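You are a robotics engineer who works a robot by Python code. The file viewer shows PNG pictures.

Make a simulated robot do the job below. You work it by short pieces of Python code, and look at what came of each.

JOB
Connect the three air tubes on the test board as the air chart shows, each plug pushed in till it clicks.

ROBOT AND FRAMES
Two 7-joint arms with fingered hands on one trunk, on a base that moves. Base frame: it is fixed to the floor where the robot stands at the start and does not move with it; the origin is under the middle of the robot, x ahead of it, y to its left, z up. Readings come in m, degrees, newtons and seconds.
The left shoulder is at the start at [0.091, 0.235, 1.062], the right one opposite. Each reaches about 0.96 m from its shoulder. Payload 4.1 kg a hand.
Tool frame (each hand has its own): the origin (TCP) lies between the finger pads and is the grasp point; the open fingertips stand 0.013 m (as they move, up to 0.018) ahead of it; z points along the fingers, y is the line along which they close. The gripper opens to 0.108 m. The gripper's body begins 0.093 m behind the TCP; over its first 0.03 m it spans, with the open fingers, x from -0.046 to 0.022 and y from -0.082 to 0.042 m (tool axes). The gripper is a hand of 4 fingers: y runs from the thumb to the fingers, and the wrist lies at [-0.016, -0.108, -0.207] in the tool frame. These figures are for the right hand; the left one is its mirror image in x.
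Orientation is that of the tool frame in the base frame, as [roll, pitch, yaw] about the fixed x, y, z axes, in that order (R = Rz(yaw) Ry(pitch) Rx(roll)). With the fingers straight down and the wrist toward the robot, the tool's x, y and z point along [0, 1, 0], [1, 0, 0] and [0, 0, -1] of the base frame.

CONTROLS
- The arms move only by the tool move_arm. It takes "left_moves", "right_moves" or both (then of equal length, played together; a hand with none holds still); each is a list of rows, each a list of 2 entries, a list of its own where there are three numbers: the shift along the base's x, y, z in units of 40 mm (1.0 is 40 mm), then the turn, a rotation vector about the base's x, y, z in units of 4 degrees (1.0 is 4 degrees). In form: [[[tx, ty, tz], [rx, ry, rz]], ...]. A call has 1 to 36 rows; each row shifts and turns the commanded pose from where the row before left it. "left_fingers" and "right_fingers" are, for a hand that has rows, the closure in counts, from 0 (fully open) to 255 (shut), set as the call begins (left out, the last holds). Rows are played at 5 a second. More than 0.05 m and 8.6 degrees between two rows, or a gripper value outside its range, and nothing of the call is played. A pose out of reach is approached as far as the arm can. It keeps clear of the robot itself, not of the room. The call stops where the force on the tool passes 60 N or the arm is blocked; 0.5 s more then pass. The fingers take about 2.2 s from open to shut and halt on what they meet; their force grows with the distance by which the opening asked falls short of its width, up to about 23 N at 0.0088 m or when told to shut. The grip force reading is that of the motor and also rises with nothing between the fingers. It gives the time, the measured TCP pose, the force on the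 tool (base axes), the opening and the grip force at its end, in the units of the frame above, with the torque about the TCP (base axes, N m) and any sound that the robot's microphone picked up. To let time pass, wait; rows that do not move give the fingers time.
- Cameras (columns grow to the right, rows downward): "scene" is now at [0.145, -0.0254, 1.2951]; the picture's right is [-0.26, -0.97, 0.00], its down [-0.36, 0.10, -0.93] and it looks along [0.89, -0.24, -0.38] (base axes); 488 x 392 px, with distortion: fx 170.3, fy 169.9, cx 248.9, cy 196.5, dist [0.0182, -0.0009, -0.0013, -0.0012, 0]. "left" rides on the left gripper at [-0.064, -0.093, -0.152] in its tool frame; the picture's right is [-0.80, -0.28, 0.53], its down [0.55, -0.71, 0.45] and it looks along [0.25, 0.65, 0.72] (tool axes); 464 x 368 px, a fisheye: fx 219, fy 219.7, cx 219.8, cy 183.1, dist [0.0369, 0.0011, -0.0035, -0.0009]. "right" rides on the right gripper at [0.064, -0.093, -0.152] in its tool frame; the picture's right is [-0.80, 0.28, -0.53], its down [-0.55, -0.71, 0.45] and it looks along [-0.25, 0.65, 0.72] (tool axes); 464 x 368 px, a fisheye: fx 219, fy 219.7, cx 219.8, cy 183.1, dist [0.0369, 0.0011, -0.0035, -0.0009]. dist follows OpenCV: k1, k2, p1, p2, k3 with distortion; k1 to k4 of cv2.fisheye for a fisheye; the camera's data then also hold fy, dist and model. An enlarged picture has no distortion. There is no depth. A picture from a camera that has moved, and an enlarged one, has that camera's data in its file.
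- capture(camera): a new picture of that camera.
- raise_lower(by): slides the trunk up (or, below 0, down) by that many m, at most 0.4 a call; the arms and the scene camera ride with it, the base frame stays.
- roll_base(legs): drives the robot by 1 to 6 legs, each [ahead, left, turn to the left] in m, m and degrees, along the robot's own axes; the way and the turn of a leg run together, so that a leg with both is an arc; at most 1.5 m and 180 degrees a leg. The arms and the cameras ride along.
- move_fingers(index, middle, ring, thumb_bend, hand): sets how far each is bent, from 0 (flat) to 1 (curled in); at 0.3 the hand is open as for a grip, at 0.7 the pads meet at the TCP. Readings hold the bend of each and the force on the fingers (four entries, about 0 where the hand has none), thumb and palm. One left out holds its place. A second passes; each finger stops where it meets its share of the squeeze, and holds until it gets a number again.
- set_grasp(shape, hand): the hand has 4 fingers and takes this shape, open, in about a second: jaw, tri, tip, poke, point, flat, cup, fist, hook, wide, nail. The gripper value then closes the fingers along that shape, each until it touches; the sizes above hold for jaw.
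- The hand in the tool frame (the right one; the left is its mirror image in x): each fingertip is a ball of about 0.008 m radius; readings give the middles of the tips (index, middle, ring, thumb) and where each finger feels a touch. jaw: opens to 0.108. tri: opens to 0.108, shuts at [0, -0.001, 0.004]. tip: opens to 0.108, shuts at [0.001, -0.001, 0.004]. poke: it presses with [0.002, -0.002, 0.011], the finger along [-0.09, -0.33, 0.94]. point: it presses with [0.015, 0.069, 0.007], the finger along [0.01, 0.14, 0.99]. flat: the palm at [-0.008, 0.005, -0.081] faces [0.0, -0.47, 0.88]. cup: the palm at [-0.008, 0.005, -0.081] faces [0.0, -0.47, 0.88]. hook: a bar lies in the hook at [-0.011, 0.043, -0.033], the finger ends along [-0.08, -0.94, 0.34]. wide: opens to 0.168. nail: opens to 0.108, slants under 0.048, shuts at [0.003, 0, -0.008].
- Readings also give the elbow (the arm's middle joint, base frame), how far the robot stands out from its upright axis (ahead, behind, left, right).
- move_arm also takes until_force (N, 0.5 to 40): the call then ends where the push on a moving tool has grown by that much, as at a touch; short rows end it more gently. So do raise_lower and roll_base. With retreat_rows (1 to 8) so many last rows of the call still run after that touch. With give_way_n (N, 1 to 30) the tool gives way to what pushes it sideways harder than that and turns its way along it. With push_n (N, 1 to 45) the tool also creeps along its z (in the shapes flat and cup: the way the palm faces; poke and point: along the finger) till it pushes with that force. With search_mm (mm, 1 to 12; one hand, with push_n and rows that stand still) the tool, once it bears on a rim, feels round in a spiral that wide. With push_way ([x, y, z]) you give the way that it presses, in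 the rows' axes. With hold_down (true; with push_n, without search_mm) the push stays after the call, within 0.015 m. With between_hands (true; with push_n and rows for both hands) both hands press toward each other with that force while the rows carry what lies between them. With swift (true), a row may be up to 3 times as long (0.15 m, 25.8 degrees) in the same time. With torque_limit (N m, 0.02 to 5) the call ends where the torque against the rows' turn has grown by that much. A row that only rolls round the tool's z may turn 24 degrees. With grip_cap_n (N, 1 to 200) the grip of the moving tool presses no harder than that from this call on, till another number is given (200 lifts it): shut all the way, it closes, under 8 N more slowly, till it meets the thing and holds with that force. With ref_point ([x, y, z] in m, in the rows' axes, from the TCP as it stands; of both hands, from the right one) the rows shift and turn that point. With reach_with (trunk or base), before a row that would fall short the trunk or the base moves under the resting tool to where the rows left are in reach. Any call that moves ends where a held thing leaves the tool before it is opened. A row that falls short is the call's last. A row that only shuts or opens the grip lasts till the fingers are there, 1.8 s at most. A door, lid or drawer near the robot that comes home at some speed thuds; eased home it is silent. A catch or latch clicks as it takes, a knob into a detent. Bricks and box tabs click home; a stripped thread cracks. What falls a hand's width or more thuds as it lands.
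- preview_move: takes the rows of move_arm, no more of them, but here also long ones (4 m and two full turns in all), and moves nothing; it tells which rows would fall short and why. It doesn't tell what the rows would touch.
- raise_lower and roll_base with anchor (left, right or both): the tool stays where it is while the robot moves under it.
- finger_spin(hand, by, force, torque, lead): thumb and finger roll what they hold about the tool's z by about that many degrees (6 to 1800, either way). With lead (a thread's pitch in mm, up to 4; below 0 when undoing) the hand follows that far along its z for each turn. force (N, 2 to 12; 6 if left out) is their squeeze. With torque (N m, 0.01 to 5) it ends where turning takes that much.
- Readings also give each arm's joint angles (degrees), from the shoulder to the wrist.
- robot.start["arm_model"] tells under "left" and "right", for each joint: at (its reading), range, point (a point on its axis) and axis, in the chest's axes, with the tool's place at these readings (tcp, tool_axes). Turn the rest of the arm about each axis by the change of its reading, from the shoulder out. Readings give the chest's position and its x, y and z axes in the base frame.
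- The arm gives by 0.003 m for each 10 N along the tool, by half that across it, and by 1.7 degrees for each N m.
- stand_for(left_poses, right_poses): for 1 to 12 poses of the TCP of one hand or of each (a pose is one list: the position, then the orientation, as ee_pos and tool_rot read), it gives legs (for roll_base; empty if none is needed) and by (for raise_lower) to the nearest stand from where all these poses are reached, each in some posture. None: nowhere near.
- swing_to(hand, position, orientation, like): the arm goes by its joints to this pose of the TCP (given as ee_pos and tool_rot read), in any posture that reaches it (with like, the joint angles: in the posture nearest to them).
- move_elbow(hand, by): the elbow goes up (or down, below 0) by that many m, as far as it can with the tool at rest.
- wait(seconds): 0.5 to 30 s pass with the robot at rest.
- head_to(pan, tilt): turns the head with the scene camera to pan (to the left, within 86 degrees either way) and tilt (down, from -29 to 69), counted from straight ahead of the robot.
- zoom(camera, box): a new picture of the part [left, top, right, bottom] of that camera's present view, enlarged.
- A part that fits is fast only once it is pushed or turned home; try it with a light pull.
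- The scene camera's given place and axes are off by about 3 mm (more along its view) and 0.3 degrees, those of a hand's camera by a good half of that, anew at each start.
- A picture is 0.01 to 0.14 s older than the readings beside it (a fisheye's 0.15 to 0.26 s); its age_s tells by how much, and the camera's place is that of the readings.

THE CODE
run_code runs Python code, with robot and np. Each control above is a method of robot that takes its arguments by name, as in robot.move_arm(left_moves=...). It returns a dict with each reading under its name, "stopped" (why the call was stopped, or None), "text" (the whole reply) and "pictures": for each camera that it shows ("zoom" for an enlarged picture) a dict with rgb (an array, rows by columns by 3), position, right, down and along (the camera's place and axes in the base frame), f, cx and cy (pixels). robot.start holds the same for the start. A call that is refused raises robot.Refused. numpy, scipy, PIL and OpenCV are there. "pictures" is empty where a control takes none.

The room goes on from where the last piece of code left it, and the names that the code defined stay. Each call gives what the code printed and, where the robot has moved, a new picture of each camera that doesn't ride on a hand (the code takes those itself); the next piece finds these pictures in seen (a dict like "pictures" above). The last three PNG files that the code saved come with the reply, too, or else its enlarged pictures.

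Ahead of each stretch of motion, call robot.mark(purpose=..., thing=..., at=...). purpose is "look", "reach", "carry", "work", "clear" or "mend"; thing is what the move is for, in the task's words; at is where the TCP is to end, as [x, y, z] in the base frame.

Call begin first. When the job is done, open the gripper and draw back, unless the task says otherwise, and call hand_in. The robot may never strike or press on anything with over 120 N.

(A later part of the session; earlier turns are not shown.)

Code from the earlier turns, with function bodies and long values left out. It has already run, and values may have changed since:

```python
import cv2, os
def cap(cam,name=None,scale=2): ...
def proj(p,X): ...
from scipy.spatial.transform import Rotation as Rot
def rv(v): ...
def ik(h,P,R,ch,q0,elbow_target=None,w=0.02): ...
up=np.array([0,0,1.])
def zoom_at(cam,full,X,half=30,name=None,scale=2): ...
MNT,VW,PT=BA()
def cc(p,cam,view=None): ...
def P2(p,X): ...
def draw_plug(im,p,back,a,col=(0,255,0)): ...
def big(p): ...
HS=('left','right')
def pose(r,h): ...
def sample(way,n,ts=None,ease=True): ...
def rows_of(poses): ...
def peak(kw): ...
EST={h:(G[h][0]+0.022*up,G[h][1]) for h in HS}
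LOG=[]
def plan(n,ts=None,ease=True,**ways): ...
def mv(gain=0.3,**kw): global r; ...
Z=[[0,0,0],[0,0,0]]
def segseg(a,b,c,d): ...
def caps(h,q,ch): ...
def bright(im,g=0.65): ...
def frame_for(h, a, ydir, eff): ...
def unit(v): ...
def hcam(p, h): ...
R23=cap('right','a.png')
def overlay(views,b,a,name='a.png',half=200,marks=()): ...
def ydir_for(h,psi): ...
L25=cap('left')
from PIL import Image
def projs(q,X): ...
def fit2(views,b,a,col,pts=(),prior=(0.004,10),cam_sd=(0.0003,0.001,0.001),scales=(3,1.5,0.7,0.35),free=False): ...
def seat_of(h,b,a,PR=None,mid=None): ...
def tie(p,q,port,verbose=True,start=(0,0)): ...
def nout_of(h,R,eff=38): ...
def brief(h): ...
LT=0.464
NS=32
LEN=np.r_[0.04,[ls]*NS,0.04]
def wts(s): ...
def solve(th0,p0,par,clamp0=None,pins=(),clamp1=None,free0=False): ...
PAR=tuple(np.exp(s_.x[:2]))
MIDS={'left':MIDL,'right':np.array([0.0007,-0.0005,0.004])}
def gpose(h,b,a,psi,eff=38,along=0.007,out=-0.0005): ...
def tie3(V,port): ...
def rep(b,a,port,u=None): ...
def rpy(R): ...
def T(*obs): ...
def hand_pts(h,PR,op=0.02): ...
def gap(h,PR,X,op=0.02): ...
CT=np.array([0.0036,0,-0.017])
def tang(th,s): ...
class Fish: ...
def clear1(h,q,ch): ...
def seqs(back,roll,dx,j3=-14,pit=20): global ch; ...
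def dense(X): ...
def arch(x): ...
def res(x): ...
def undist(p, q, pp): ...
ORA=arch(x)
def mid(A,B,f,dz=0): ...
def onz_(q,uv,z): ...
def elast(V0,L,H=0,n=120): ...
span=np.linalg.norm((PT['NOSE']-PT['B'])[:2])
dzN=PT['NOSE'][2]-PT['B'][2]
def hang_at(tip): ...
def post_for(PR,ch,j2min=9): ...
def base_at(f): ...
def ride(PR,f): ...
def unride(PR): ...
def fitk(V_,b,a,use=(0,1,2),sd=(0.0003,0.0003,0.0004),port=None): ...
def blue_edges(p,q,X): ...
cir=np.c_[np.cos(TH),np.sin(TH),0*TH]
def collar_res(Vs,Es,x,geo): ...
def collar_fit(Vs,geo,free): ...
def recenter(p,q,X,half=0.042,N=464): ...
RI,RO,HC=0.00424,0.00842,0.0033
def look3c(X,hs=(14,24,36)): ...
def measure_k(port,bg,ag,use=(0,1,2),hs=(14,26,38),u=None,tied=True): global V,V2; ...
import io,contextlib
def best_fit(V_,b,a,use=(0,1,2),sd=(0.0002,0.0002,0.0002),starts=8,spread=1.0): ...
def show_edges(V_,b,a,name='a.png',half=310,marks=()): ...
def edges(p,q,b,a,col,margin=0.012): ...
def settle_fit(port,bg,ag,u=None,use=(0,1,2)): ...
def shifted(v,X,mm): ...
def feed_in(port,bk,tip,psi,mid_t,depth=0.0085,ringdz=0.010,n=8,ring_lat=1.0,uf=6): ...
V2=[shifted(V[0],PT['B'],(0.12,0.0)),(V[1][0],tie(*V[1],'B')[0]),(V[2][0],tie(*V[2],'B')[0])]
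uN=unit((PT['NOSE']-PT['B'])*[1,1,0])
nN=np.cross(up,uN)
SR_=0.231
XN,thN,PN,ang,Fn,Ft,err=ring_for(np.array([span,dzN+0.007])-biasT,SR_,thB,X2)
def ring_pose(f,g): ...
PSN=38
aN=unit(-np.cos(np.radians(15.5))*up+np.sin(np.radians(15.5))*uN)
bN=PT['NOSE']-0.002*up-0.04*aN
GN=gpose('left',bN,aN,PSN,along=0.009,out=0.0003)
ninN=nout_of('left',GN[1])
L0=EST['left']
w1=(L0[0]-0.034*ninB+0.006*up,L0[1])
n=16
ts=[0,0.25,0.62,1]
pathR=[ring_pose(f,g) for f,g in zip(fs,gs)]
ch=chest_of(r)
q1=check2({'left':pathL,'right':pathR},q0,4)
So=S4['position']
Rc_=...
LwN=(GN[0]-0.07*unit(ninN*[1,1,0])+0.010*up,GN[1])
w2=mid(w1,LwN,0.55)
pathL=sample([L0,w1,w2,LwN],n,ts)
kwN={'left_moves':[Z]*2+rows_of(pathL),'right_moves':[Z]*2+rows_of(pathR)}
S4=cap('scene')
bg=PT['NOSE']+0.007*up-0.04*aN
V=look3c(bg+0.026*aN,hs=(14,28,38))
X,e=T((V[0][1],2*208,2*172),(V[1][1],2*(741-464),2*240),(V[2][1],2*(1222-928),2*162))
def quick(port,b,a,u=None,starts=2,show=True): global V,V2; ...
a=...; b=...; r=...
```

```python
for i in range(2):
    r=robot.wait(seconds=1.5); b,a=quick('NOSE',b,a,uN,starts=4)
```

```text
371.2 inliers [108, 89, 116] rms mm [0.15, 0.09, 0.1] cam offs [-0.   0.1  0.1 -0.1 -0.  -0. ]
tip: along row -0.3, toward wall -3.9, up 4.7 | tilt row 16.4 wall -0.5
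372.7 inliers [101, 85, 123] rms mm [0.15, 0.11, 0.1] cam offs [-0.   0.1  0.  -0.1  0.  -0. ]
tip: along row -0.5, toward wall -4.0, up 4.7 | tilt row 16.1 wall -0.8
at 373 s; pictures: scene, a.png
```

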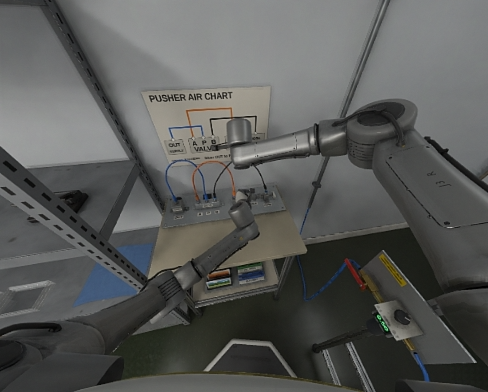

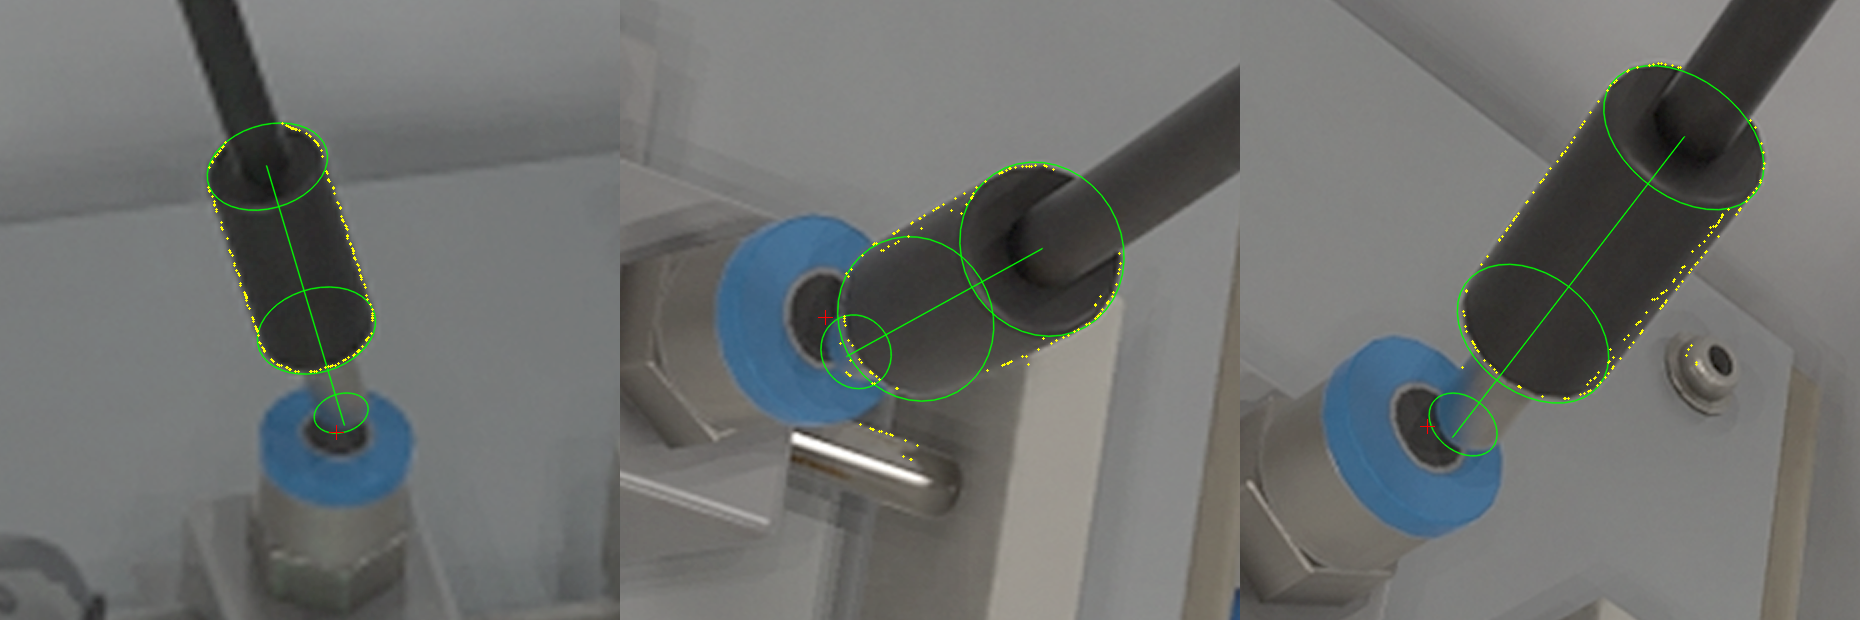

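```python
FS=Fish(SR_,XN,thN,uN,1.75)
d=PT['NOSE']-0.0003*uN+0.0015*up-(b+0.04*a); PRn=FS.pose(d,EST['right']); print((d*1000).round(1),((PRn[0]-EST['right'][0])*1000).round(1),np.degrees(Rot.from_matrix(PRn[1]@EST['right'][1].T).as_rotvec()).round(1))
robot.mark(purpose='carry',thing='black plug over NOSE',at=PRn[0].tolist())
mv(gain=0,**plan(6,right=[PRn])); FS.commit()
r=robot.wait(seconds=1.2); b,a=quick('NOSE',b+d,a,uN,starts=3)
r=robot.wait(seconds=1.5); b,a=quick('NOSE',b,a,uN,starts=4)
```

```text
[ 4.   0.2 -3.2] [ 2.4 -0.9 -1.7] [ 1.2  0.1 -0. ]
left meas-cmd mm [ 0.   1.2 -0.1] deg [-0.09  0.05  0.27]
right meas-cmd mm [ 0.1  0.2 -1. ] deg [ 0.17 -0.06 -0.13]
375.7 inliers [100, 100, 119] rms mm [0.15, 0.12, 0.1] cam offs [-0.  0.  0. -0. -0.  0.]
tip: along row -0.6, toward wall 2.6, up 1.7 | tilt row 16.2 wall -0.5
377.2 inliers [98, 133, 117] rms mm [0.14, 0.08, 0.1] cam offs [-0.   0.1  0.  -0.   0.  -0. ]
tip: along row -1.0, toward wall 3.6, up 1.4 | tilt row 15.9 wall -0.1
at 377 s; pictures: scene, a.png
```

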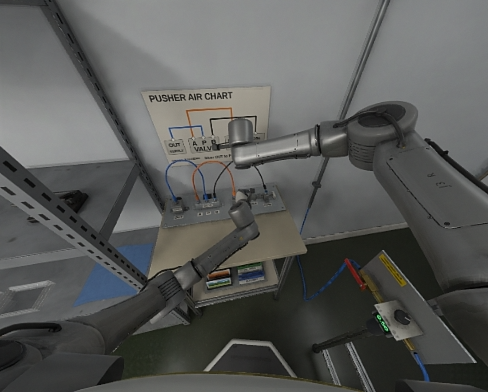

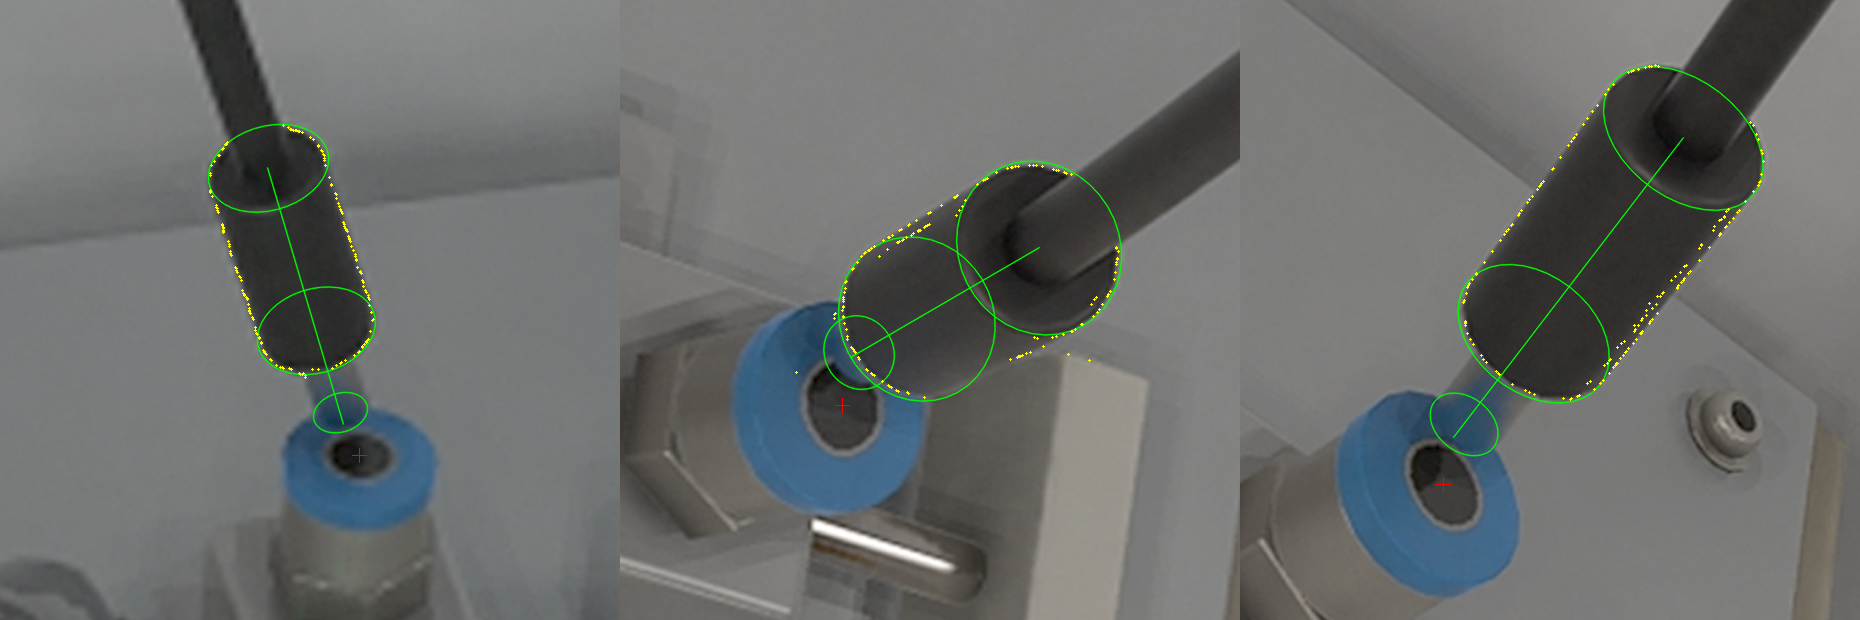

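```python
t_=tie(*V[1],'NOSE'); FS.gain=2.3
d=PT['NOSE']-0.0003*uN+0.001*up-(b+0.04*a)-0.0004*nN; PRn=FS.pose(d,EST['right']); print((d*1000).round(1),((PRn[0]-EST['right'][0])*1000).round(1))
robot.mark(purpose='carry',thing='black plug over NOSE',at=PRn[0].tolist())
mv(gain=0,**plan(5,right=[PRn])); FS.commit()
r=robot.wait(seconds=1.5); b,a=quick('NOSE',b+d,a,uN,starts=3); t_=tie(*V[1],'NOSE')
r=robot.wait(seconds=1.5); b,a=quick('NOSE',b,a,uN,starts=4); t_=tie(*V[1],'NOSE')
```

```text
tie NOSE shift mm [1.27 0.77] inl [208, 449] mean d [0.01, -0.04]
[-3.9 -1.1 -0.4] [-1.7 -0.9 -0.4]
left meas-cmd mm [ 0.   1.3 -0.1] deg [-0.09  0.05  0.27]
right meas-cmd mm [ 0.1  0.5 -0.1] deg [ 0.16 -0.06 -0.13]
380.2 inliers [103, 97, 103] rms mm [0.15, 0.09, 0.1] cam offs [ 0.   0.1  0.1 -0.  -0.  -0.1]
tip: along row -0.6, toward wall 0.4, up 0.1 | tilt row 15.9 wall -0.2
tie NOSE shift mm [1.26 1.29] inl [157, 408] mean d [0.01, -0.03]
381.7 inliers [102, 101, 112] rms mm [0.15, 0.09, 0.1] cam offs [ 0.   0.1  0.  -0.  -0.  -0. ]
tip: along row -0.7, toward wall -0.1, up 0.1 | tilt row 15.8 wall -0.3
tie NOSE shift mm [1.25 1.29] inl [153, 405] mean d [0.02, -0.03]
at 382 s; pictures: scene, a.png
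```

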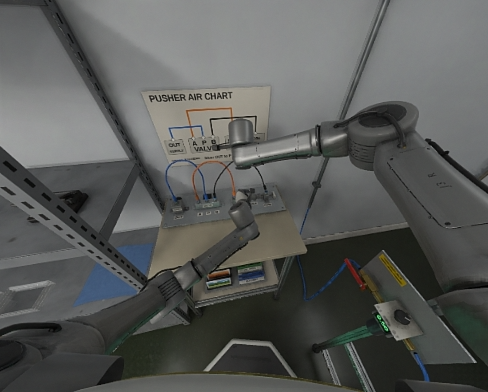

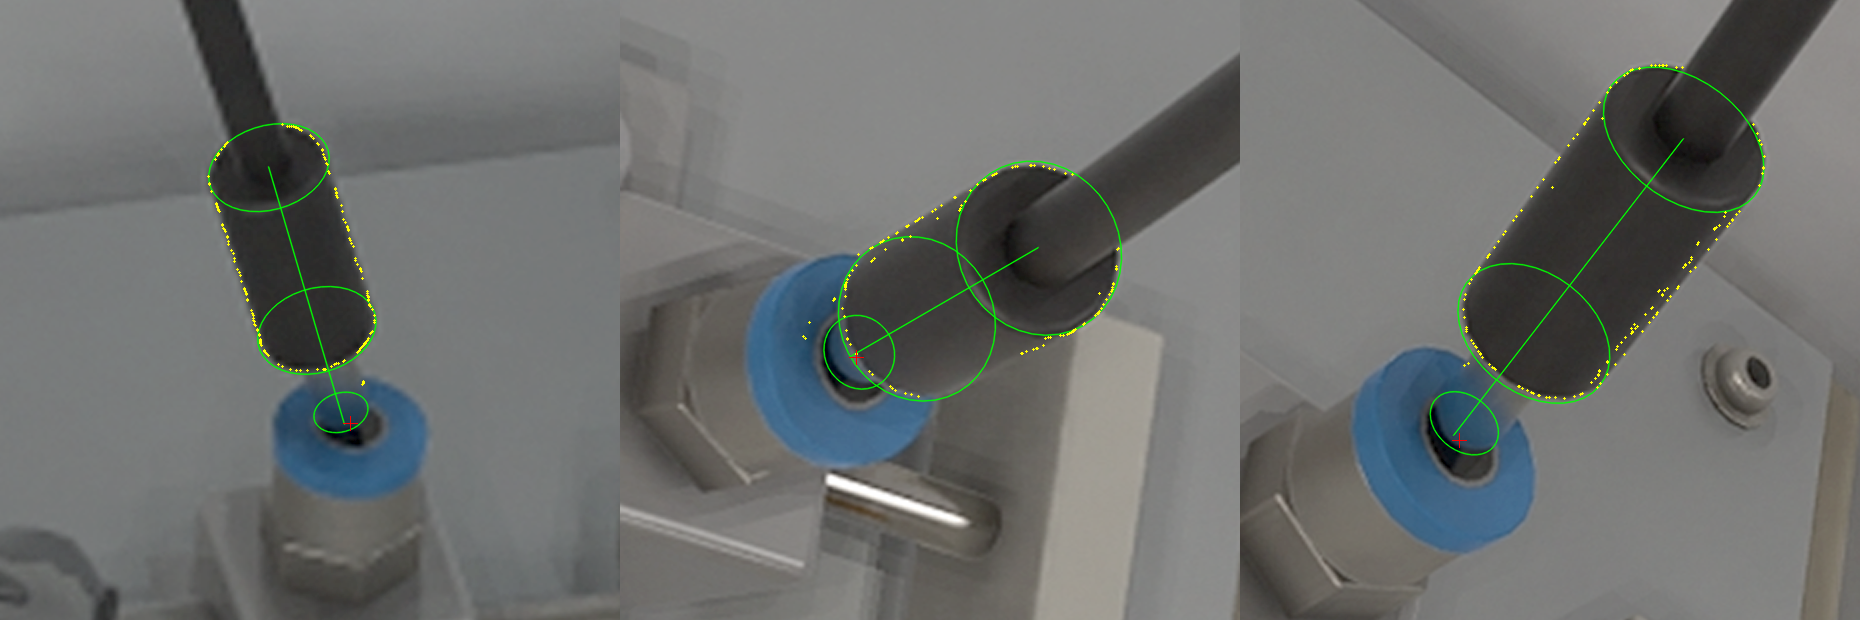

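```python
tip0=b+0.04*a
d1=PT['NOSE']-0.0000*uN-0.0022*up-tip0; d1-=(d1@nN)*nN; d2=d1-0.0022*uN-0.0017*up
P1_=FS.pose(d1,EST['right']); P2n=FS.pose(d2,EST['right']); print(((P1_[0]-EST['right'][0])*1000).round(1),((P2n[0]-EST['right'][0])*1000).round(1))
robot.mark(purpose='carry',thing='black plug into NOSE',at=P2n[0].tolist())
mv(gain=0,**plan(9,ts=[0,0.55,1],right=[P1_,P2n])); FS.commit(); freeT=tip0+d2
r=robot.wait(seconds=0.8); b,a=quick('NOSE',b+d1,a,uN,starts=4); t_=tie(*V[1],'NOSE')
```

```text
[ 0.1 -1.3 -1.4] [ 0.  -0.1 -1.8]
left meas-cmd mm [ 0.   1.3 -0.1] deg [-0.09  0.05  0.27]
right meas-cmd mm [-0.  -1.  -0.7] deg [-0.12 -0.31 -0.04]
384.8 inliers [101, 95, 118] rms mm [0.15, 0.09, 0.09] cam offs [ 0.1  0.  -0.   0.  -0.1 -0.1]
tip: along row 0.5, toward wall 0.1, up -2.6 | tilt row 15.8 wall -0.4
tie NOSE shift mm [-0.86  0.93] inl [141, 398] mean d [0.02, -0.01]
at 385 s; pictures: scene, a.png
```

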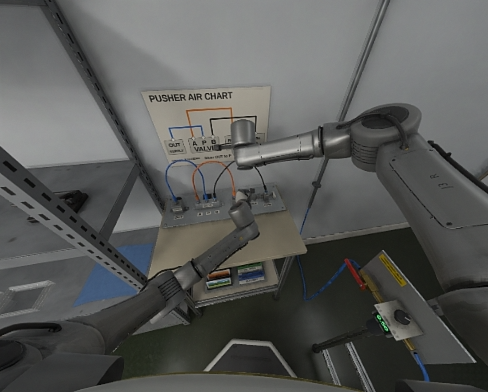

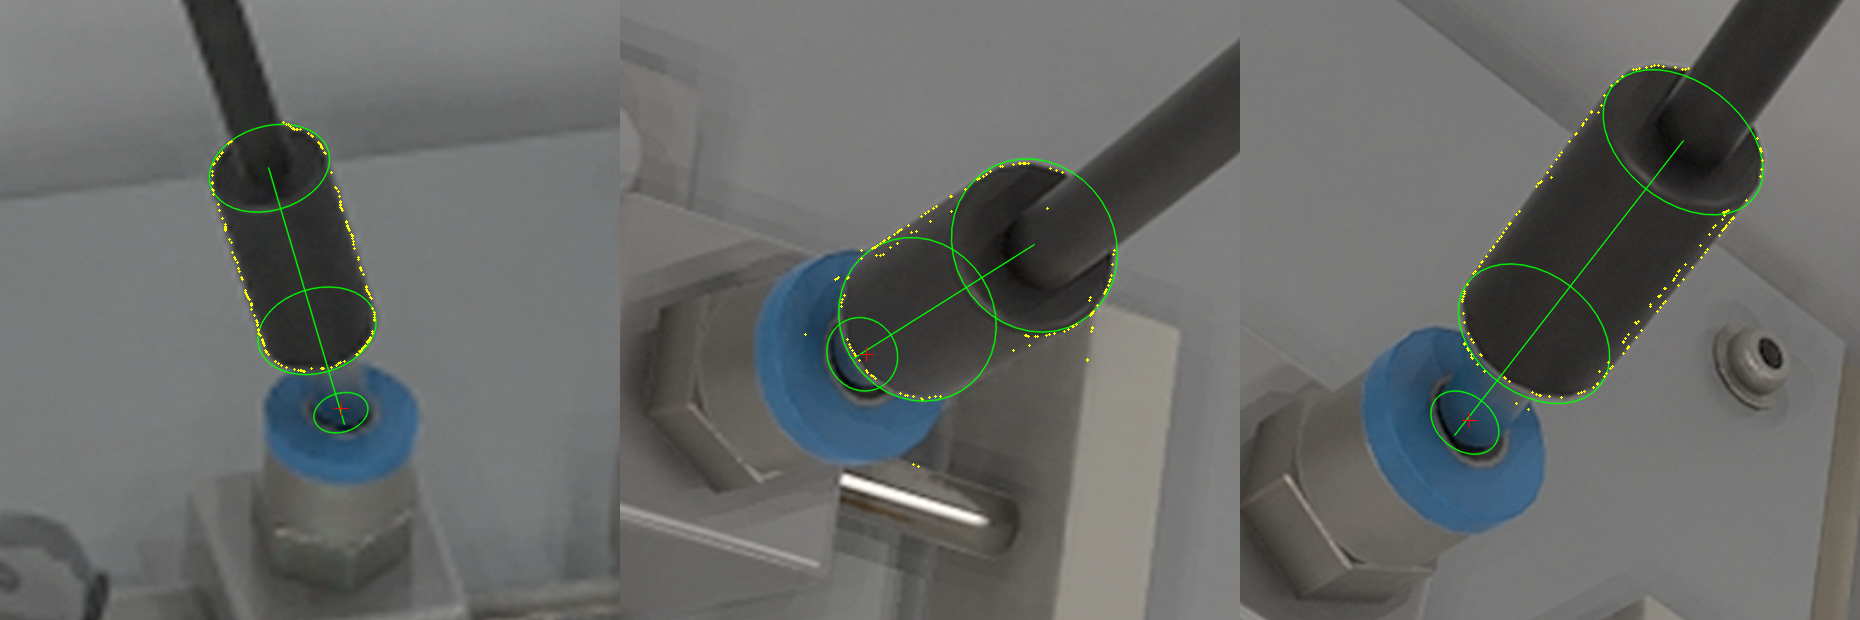

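```python
for i in (43,73,82): print(i,LOG[i]['left_fingertips'][::3],LOG[i]['left_touch'][::3])
tS=tie(*V[0],'NOSE'); tL=tie(*V[2],'NOSE')
def mm_shift(q0_,q1_,X): return (P2(q1_,X)-P2(q0_,X))/(2*q0_['f']/np.linalg.norm(X-q0_['position']))*1000
shS=mm_shift(V[0][1],tS[0],PT['NOSE']); shL=mm_shift(V[2][1],tL[0],PT['NOSE']); eL=-(shL[0]*V[2][1]['right']+shL[1]*V[2][1]['down'])*1e-3; print('left hand really off by',(eL*1000).round(1))
PRn=FS.pose(-0.0034*uN-0.0022*up,EST['right']); print(((PRn[0]-EST['right'][0])*1000).round(1))
G=gpose('left',b,a,PSN,along=0.009,out=0.0); G=(G[0]+0.0015*G[1][:,1]-eL,G[1]); nin=nout_of('left',G[1]); via=(G[0]-0.028*nin,G[1])
robot.mark(purpose='reach',thing='black plug at NOSE',at=G[0].tolist())
kw=plan(9,ts=[0,0.55,1],left=[via,G],right=[mid(EST['right'],PRn,0.9),PRn]); print(peak(kw))
mv(gain=0,**kw); FS.commit(); brief('left'); print(r['left_joint angles'])
r=robot.wait(seconds=0.5); LOG.append(r)
def tied_views(port,X):
    global V,V2
    V=look3c(X,hs=(14,28,40)); V2=[]
    for k,sh_ in enumerate((shS,None,shL)):
        q2,n_=tie(*V[k],port); V2.append((V[k][0],q2) if (n_>250 or sh_ is None) else shifted(V[k],PT[port],sh_))
tied_views('NOSE',b+0.02*a)
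o=best_fit(V2,b,a,starts=5,sd=(0.0003,0.0002,0.0006))
for n_,bb,aa,s in o[:3]: print(s); rep(bb,aa,'NOSE',uN)
b,a=o[0][1:3]
def show_tips(b,a):
    out=[]
    for k,(p_,q_) in enumerate(V2):
        im=bright(big(p_)); draw_plug(im,q_,b,a); P_l,R_l=EST['left']
        for t in ([-0.0012,0.0198,0.004],[0,-0.0200,0.003]):
            X=P_l+eL+R_l@np.array(t); cv2.circle(im,tuple(np.int32(P2(q_,X))),int(0.008*2*q_['f']/np.linalg.norm(X-q_['position'])),(255,0,0),1,cv2.LINE_AA)
        out.append(im[100:828,100:828] if k else im[100:828,264:664])
    Image.fromarray(np.hstack(out)).save('a.png')
show_tips(b,a); print(seat_of('left',b-eL,a,mid=MIDS['left']))
```

```text
43 [[-0.0008, 0.0103, 0.0037], [-0.0006, -0.0139, 0.0034]] [[-0.0009, 0.005, 0.0042], [-0.0002, -0.0076, 0.0029]]
73 [[-0.0013, 0.0113, 0.0042], [0.0002, -0.0119, 0.0037]] [[-0.0003, 0.0071, 0.0043], [-0.001, -0.0066, 0.0032]]
82 [[-0.0009, 0.0095, 0.0048], [-0.0002, -0.0137, 0.0031]] [[-0.0013, 0.0046, 0.004], [-0.0014, -0.0076, 0.0034]]
tie NOSE shift mm [ 0.21 -0.35] inl [113, 294] mean d [-0.01, -0.12]
tie NOSE shift mm [ 0.37 -0.55] inl [168, 450] mean d [-0.0, -0.07]
left hand really off by [-0.5 -0.1 -0.5]
[-0.2  2.1 -0.4]
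{'left_moves': (np.float64(12.2), np.float64(0.1)), 'right_moves': (np.float64(0.5), np.float64(0.4))}
left meas-cmd mm [-0.8 -1.  -1.5] deg [-0.03  0.29  0.42]
right meas-cmd mm [-0.  -0.1  0.1] deg [-0.09 -0.23 -0.04]
  t 387.2 left pos [1.3987, -0.2607, 0.9399] F [1.3, 0.5, 0.9] w 0.0235 grip 0.1 touch None | None []
[36.5, 3.2, -40.5, 66.7, -26.6, -48.8, 145.3]
tie NOSE shift mm [ 0.31 -0.36] inl [0, 62] mean d [None, 0.0]
tie NOSE shift mm [-1.18  0.67] inl [146, 364] mean d [0.09, -0.07]
fit2 inliers [50, 80, 72] rms mm [0.11, 0.09, 0.1] cam offs [-0.1  0.3  0.1 -0.  -0.2 -0.6]
tip: along row -0.5, toward wall 0.1, up -0.1 | tilt row 16.8 wall 0.7
fit2 inliers [36, 92, 71] rms mm [0.13, 0.08, 0.1] cam offs [-0.1  0.2  0.1  0.  -0.3 -0.6]
tip: along row -0.6, toward wall 0.0, up 0.0 | tilt row 16.7 wall 0.7
fit2 inliers [47, 85, 67] rms mm [0.11, 0.08, 0.11] cam offs [-0.1  0.3  0.1 -0.  -0.3 -0.6]
tip: along row -0.5, toward wall 0.0, up -0.1 | tilt row 16.7 wall 0.7
{'along': np.float64(11.7), 'out': np.float64(-1.0), 'y': np.float64(-1.5), 'eff': np.float64(39.5), 'roll': np.float64(0.3)}
at 388 s; pictures: scene, a.png
```

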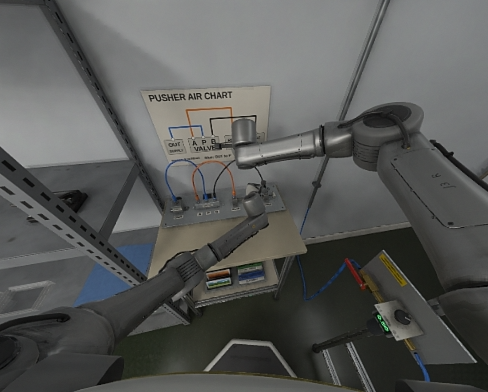

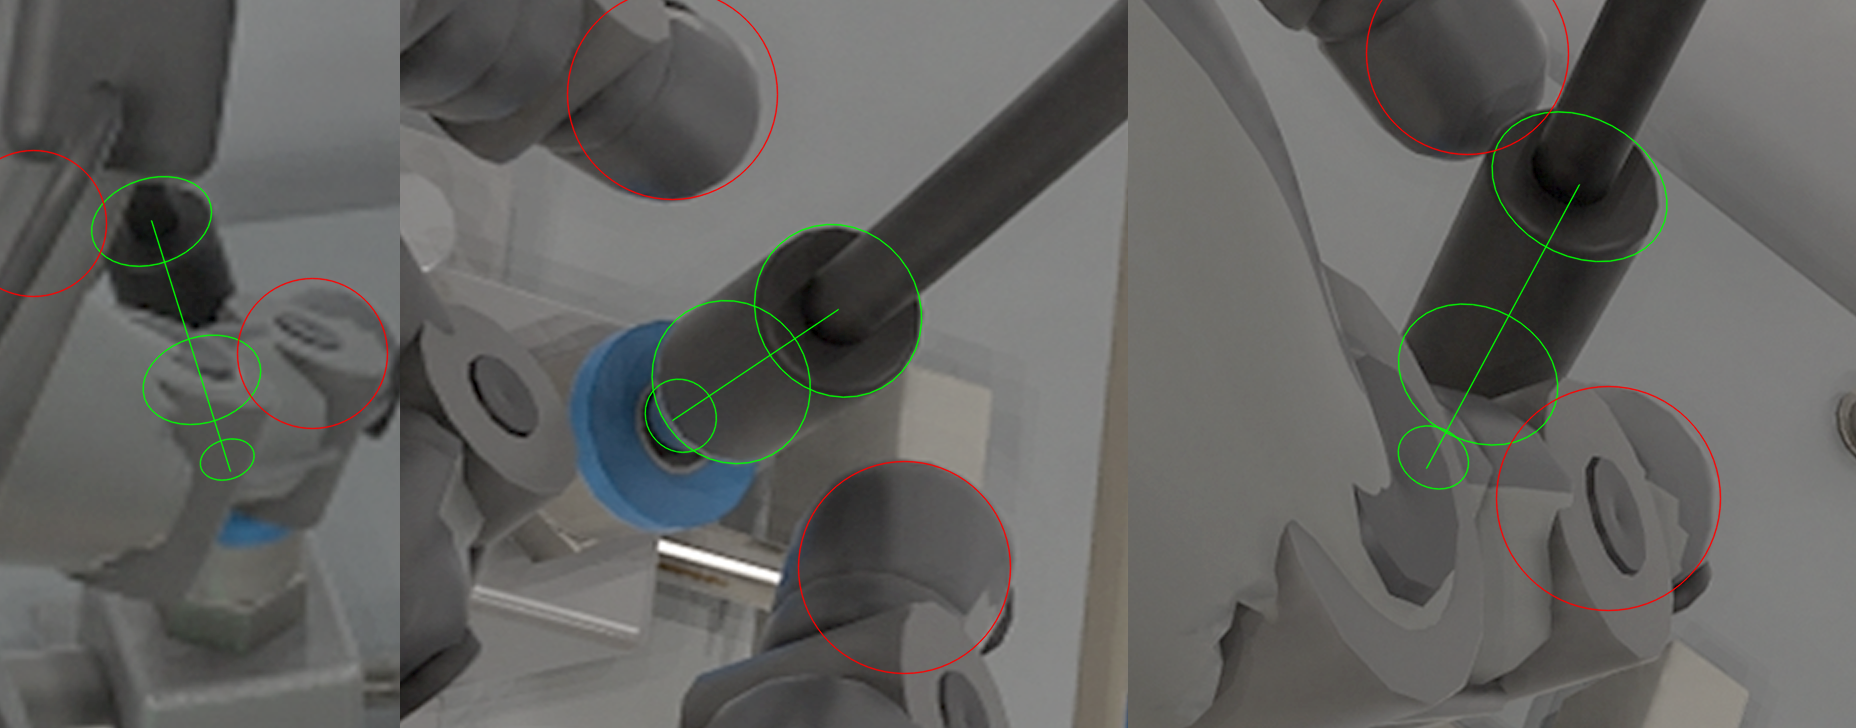

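```python
aH=unit(np.sin(np.radians(16.4))*uN+np.sin(np.radians(0.3))*nN-0.959*up); bH=PT['NOSE']+0.0003*uN-0.0025*up-0.04*aH
out=[]
p_=zoom_at('scene',S4,bH+0.02*aH,12); p3,q3=recenter(p_,cc(p_,'scene'),bH+0.02*aH,0.036); q3t=shifted((p3,q3),PT['NOSE'],shS)[1]
for p_,q_ in ((p3,q3t),V2[1]):
    im=bright(big(p_),0.55); draw_plug(im,q_,b,a); draw_plug(im,q_,bH,aH,col=(255,0,0))
    for C_ in (PT['NOSE']+RI*cir,PT['NOSE']+RO*cir-HC*up): cv2.polylines(im,[np.int32(projs(q_,C_)*16)],True,(255,255,0),1,cv2.LINE_AA,4)
    out.append(im)
Image.fromarray(np.hstack(out)).save('a.png'); Image.fromarray(bright(big(p3),0.55)).save('b.png')
```

```text
at 388 s; pictures: a.png, b.png
```

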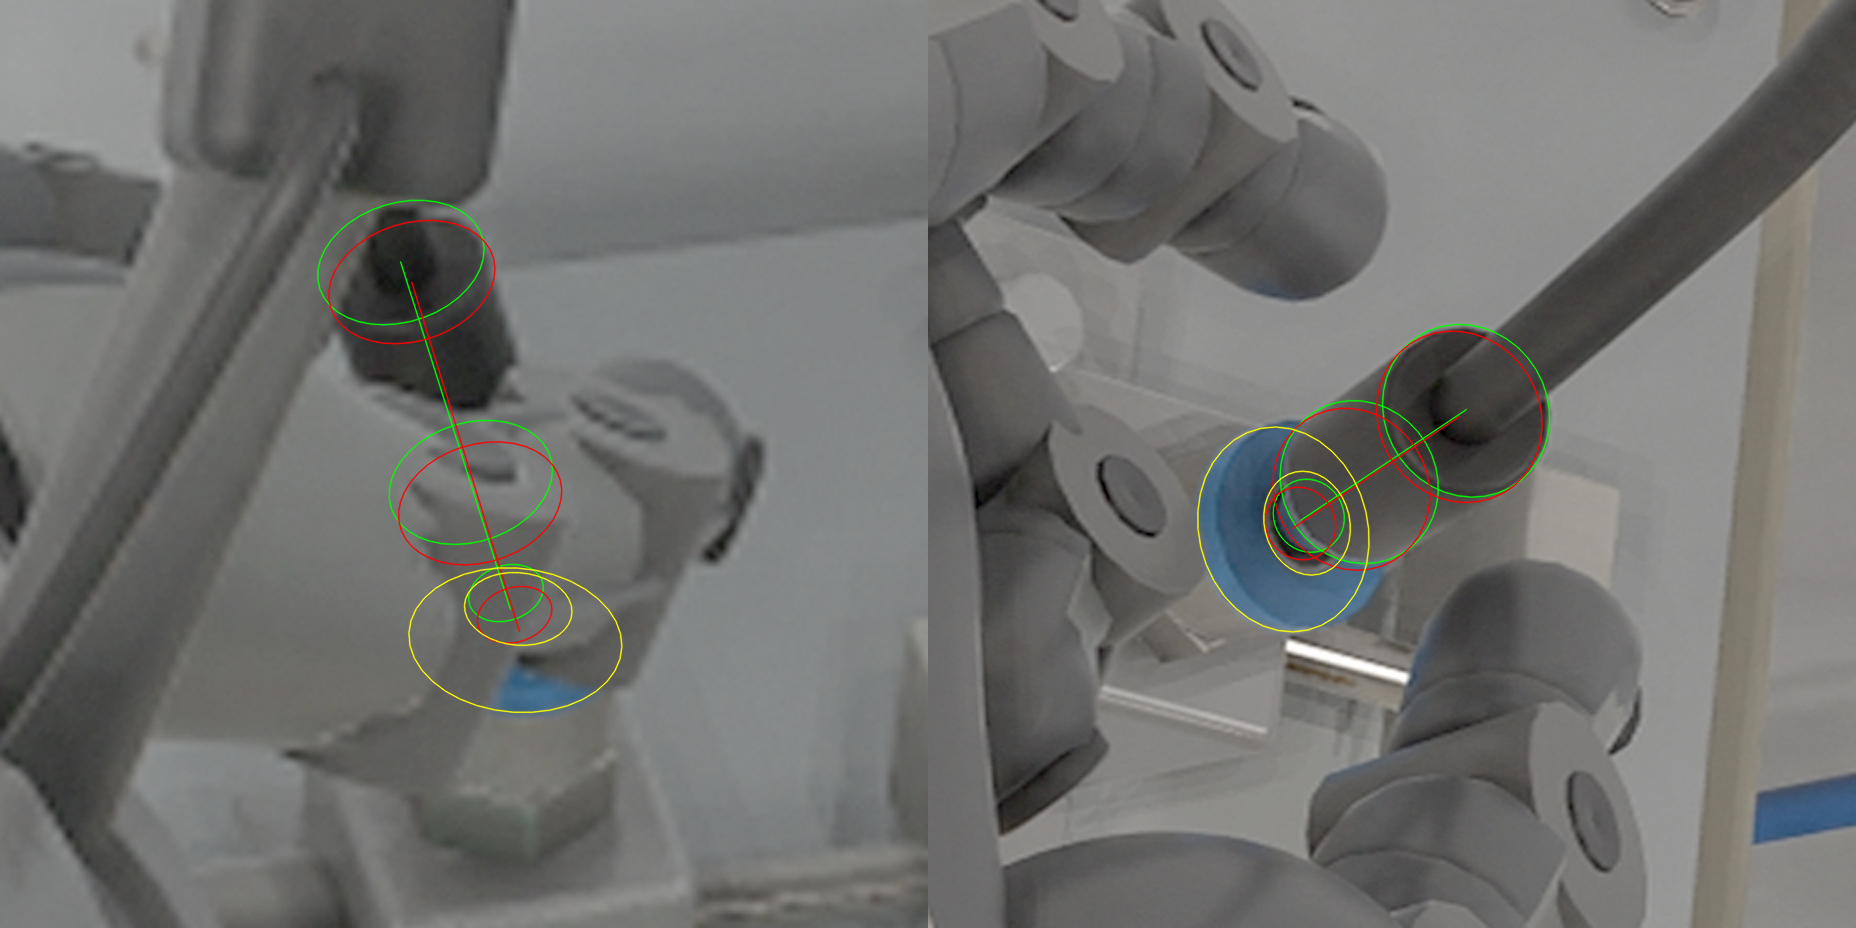

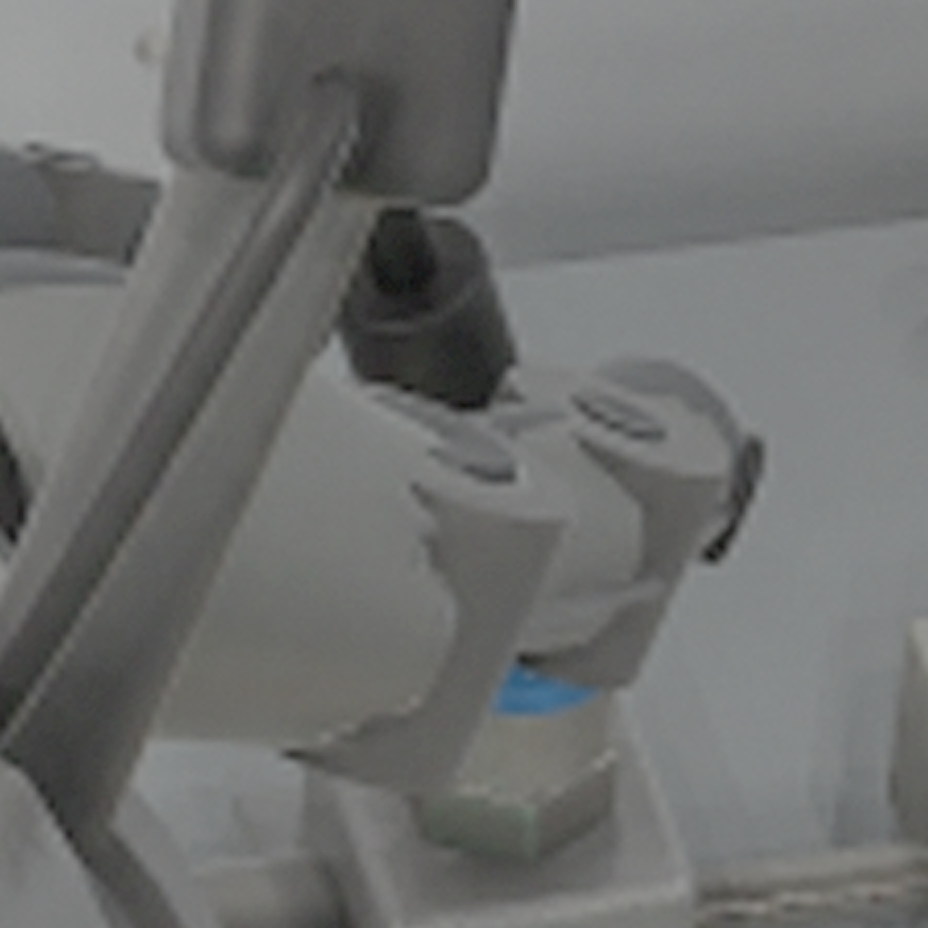

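```python
aH=unit(np.sin(np.radians(16.6))*uN+np.sin(np.radians(0.6))*nN-0.958*up); bH=PT['NOSE']-0.0002*uN+0.0001*nN-0.0013*up-0.04*aH
robot.mark(purpose='reach',thing='black plug at NOSE',at=EST['left'][0].tolist())
mv(gain=0,left_moves=[Z]*2,left_fingers=255,grip_cap_n=8); brief('left'); print(r['left_fingertips'][::3])
tied_views('NOSE',bH+0.02*aH)
out=[]
for k,(p_,q_) in enumerate(V2):
    im=bright(big(p_),0.55); draw_plug(im,q_,bH,aH); cv2.polylines(im,[np.int32(projs(q_,PT['NOSE']+RI*cir)*16)],True,(255,255,0),1,cv2.LINE_AA,4)
    out.append(im[100:828,100:828] if k else im[100:828,264:664])
Image.fromarray(np.hstack(out)).save('a.png')
```

```text
left meas-cmd mm [-0.9 -0.8 -1.6] deg [0.   0.16 0.4 ]
right meas-cmd mm [-0.1 -0.1 -0. ] deg [-0.09 -0.23 -0.04]
  t 389.5 left pos [1.3986, -0.2605, 0.9398] F [-0.3, 0.3, -0.1] w 0.0093 grip 8.4 touch [[0.0, 0.0061, 0.0029], None, None, [0.0002, -0.0065, 0.0028]] | None []
[[-0.0007, 0.0103, 0.0038], [-0.0004, -0.0137, 0.0035]]
tie NOSE shift mm [ 0.11 -0.34] inl [38, 181] mean d [0.33, -0.02]
tie NOSE shift mm [-1.19  0.59] inl [143, 387] mean d [0.06, -0.05]
at 390 s; pictures: scene, a.png
```

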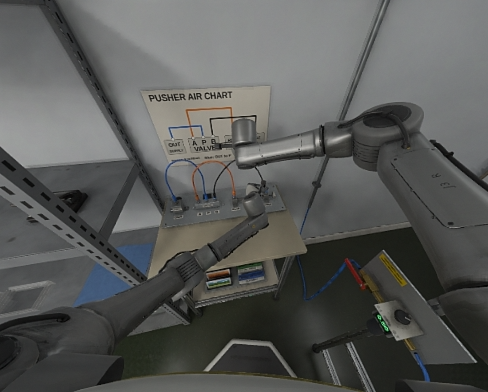

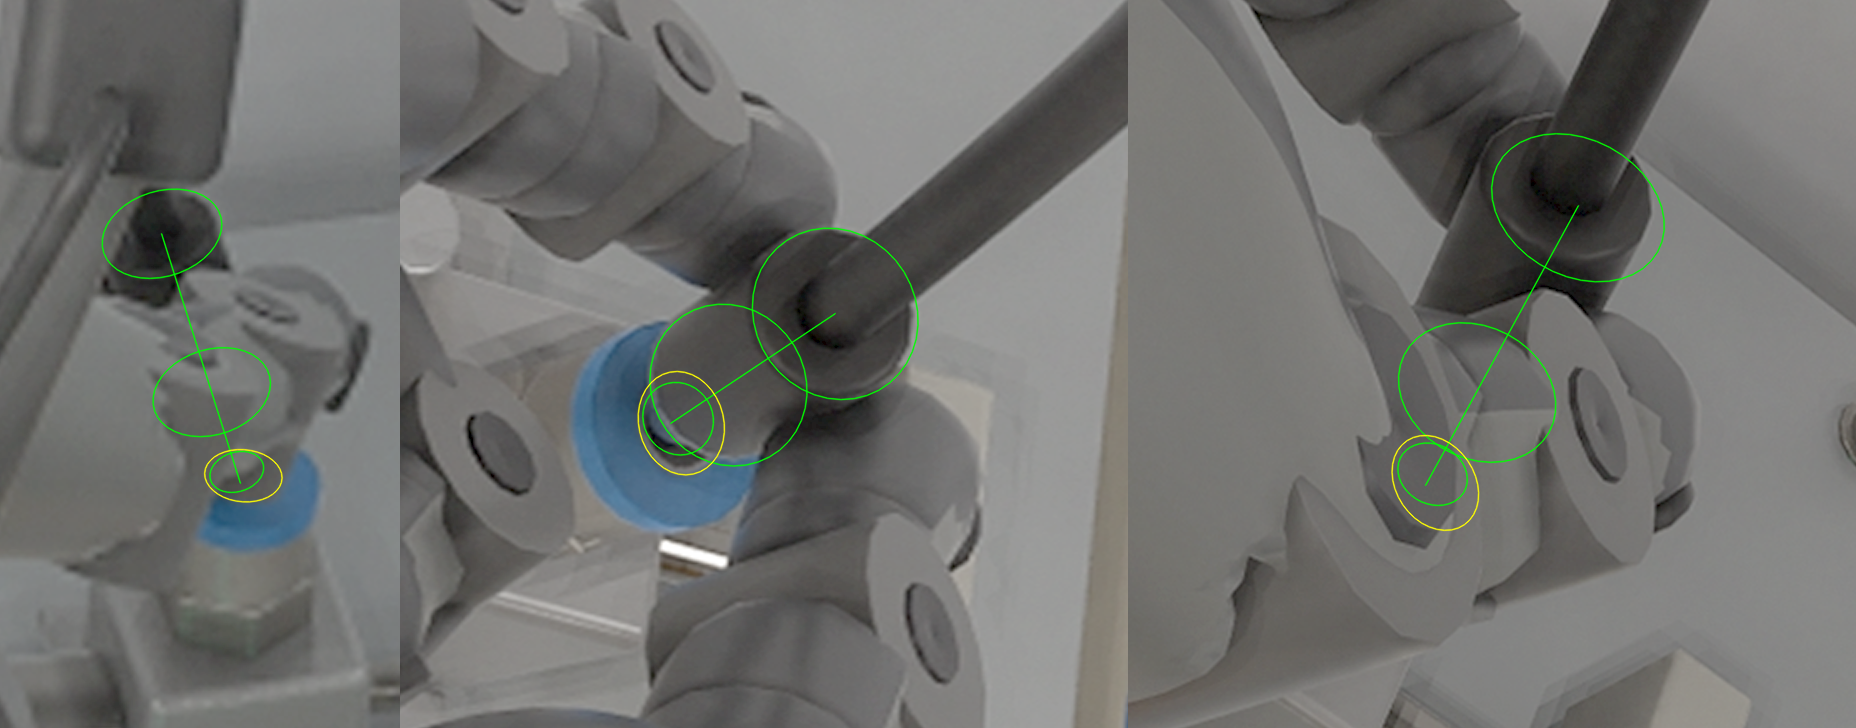

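```python
thA,PA=solve(np.linspace(np.pi/2,-np.pi/2,NS+2),np.array([0,-0.015]),PAR,clamp0=np.pi/2,clamp1=-np.pi/2,pins=[(LT+0.04,np.array([span,dzN-0.015]))])
w_=wts(SR_)*LEN; XA=np.array([0,-0.015])+[w_@np.cos(thA),w_@np.sin(thA)]; print('natural apex',XA,'ring now',FS.X,np.degrees(tang(thA,SR_)),np.degrees(tang(FS.th,SR_)))
Q,S_=EST['right']; RA=rv(nN*0.7*(tang(FS.th,SR_)-tang(thA,SR_)))@S_; CA=Q+S_@CT+(XA[0]-FS.X[0])*uN+(XA[1]+0.002-FS.X[1])*up; QA=(CA-RA@CT,RA); print((QA[0]-Q)*1000,rpy(RA),gap('right',QA,ORA,0.008))
def feed_in2(port,bk,tip,psi,mid_t,ring_to,depth=0.0085,n=8,uf=6):
    h='left'; a0=unit(tip-bk); g0=bk+0.0105*a0; Lg=np.linalg.norm(tip-g0); P_l,R_l=EST[h]; Gm=P_l+R_l@mid_t
    Rv=frame_for(h,-up,ydir_for(h,psi),38); w=Rot.from_matrix(Rv@R_l.T).as_rotvec(); wa=np.cross(a0,-up); wa=unit(wa)*np.arcsin(np.linalg.norm(wa))
    d0=PT[port][2]-tip[2]; ss=np.linspace(0,1,n+1); fs=np.interp(ss,[0,0.12,0.5,0.75,1],[0,0.1,0.72,1,1]); ds=np.interp(ss,[0,0.25,0.5,0.75,1],[d0,d0+0.0010,d0+0.0020,d0+0.0042,depth])
    Lp=[];Rp=[]
    for s,f,d in zip(ss,fs,ds):
        t=tip+(PT[port]-tip)*f; t[2]=PT[port][2]-d; g=t-Lg*(rv(wa*f)@a0); Rr=rv(w*f)@R_l
        Lp.append((Gm+g-g0-Rr@mid_t,Rr)); Rp.append(mid(EST['right'],ring_to,0.5*s+0.5*f))
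    kw={'left_moves':rows_of(Lp),'right_moves':rows_of(Rp)}; print(peak(kw),'grip point moves',((g-g0)*1000).round(1),robot.preview_move(**kw)['text'].split('\n')[0])
    robot.mark(purpose='work',thing='push black plug into '+port,at=(Lp[-1][0]-(0.015-depth)*up).tolist())
    mv(gain=0,**kw,until_force=uf); brief(h); print(r['left_fingertips'][::3],r['left_finger forces'])
feed_in2('NOSE',bH,bH+0.04*aH,PSN,np.array([-0.0005,-0.001,0.004]),QA)
bV=PT['NOSE']+(0.04-0.0085)*up; tied_views('NOSE',bV-0.02*up); overlay(V2,bV,-up,'a.png',310,marks=[PT['NOSE']])
```

```text
natural apex [0.1336 0.1823] ring now [0.1243 0.2052] -0.015535602082724623 7.00396370043063
[  0.7644  -7.7424 -21.1171] [172.09502474998544, -5.491451130826978, 91.3220655977733] (0.043, 1)
{'left_moves': (np.float64(1.9), np.float64(3.2)), 'right_moves': (np.float64(3.7), np.float64(0.8))} grip point moves [ 1.1 -8.6 -6. ] every row is in reach
left meas-cmd mm [ 0.1 -2.6  0.8] deg [0.1  0.18 0.02]
right meas-cmd mm [-0.5 -1.1 -0.4] deg [ 0.02 -0.29 -0.15]
  t 391.6 left pos [1.4007, -0.2714, 0.9372] F [-0.6, -0.2, 3.3] w 0.0093 grip 6.6 touch [[-0.0011, 0.005, 0.003], None, None, [0.0001, -0.0066, 0.0025]] | None []
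[[-0.002, 0.0111, 0.004], [-0.0004, -0.0137, 0.0035]] [4.4, 0.1, 0.0, 0.0, 4.6, 0.1]
at 392 s; pictures: scene, a.png
```

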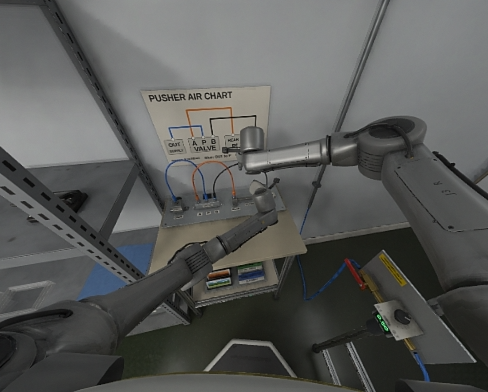

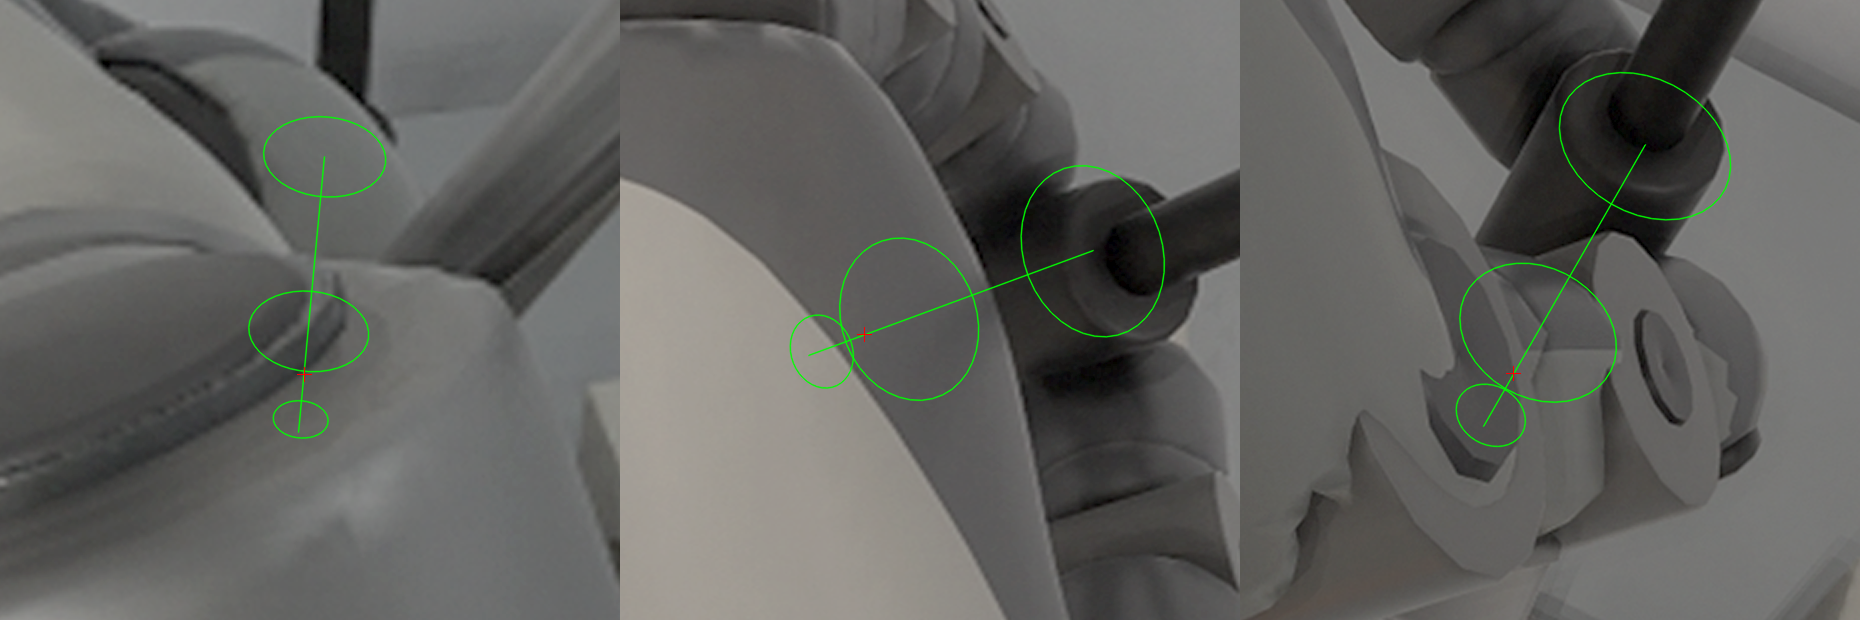

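```python
h='left'; cmd=(EST[h][0]-0.017*up-0.0018*uN,EST[h][1])
robot.mark(purpose='work',thing='push black plug into NOSE',at=(EST[h][0]-0.008*up-0.0018*uN).tolist())
mv(gain=0,left_moves=[[list(-0.0018*uN/0.04),[0,0,0]]]+[Z]+[[[0,0,-0.017/6/0.04],[0,0,0]]]*6+[Z],left_fingers=255,grip_cap_n=200,until_force=22); brief(h)
EST[h]=pose(r,h) if r['stopped'] else cmd
print(r.get('left_mean force'),r['left_fingertips'][::3])
bV=PT['NOSE']+0.025*up; tied_views('NOSE',bV-0.015*up); overlay(V2,bV,-up,'a.png',310,marks=[PT['NOSE']])
```

```text
left meas-cmd mm [-0.5 -2.4  7.1] deg [-0.05 -0.38 -0.08]
right meas-cmd mm [-0.5 -1.   0.9] deg [ 0.11 -0.29 -0.15]
  t 393.9 left pos [1.3999, -0.2694, 0.9265] F [2.9, -2.4, 15.7] w 0.008 grip 23.1 touch [[-0.0011, 0.0067, 0.0024], None, None, [0.0005, -0.007, 0.003]] | None ['heard: snap']
None [[-0.0006, 0.0106, 0.0036], [-0.0006, -0.0124, 0.0024]]
tie NOSE shift mm [-2.51  9.27] inl [0, 22] mean d [None, 0.07]
at 394 s; pictures: scene, a.png
```

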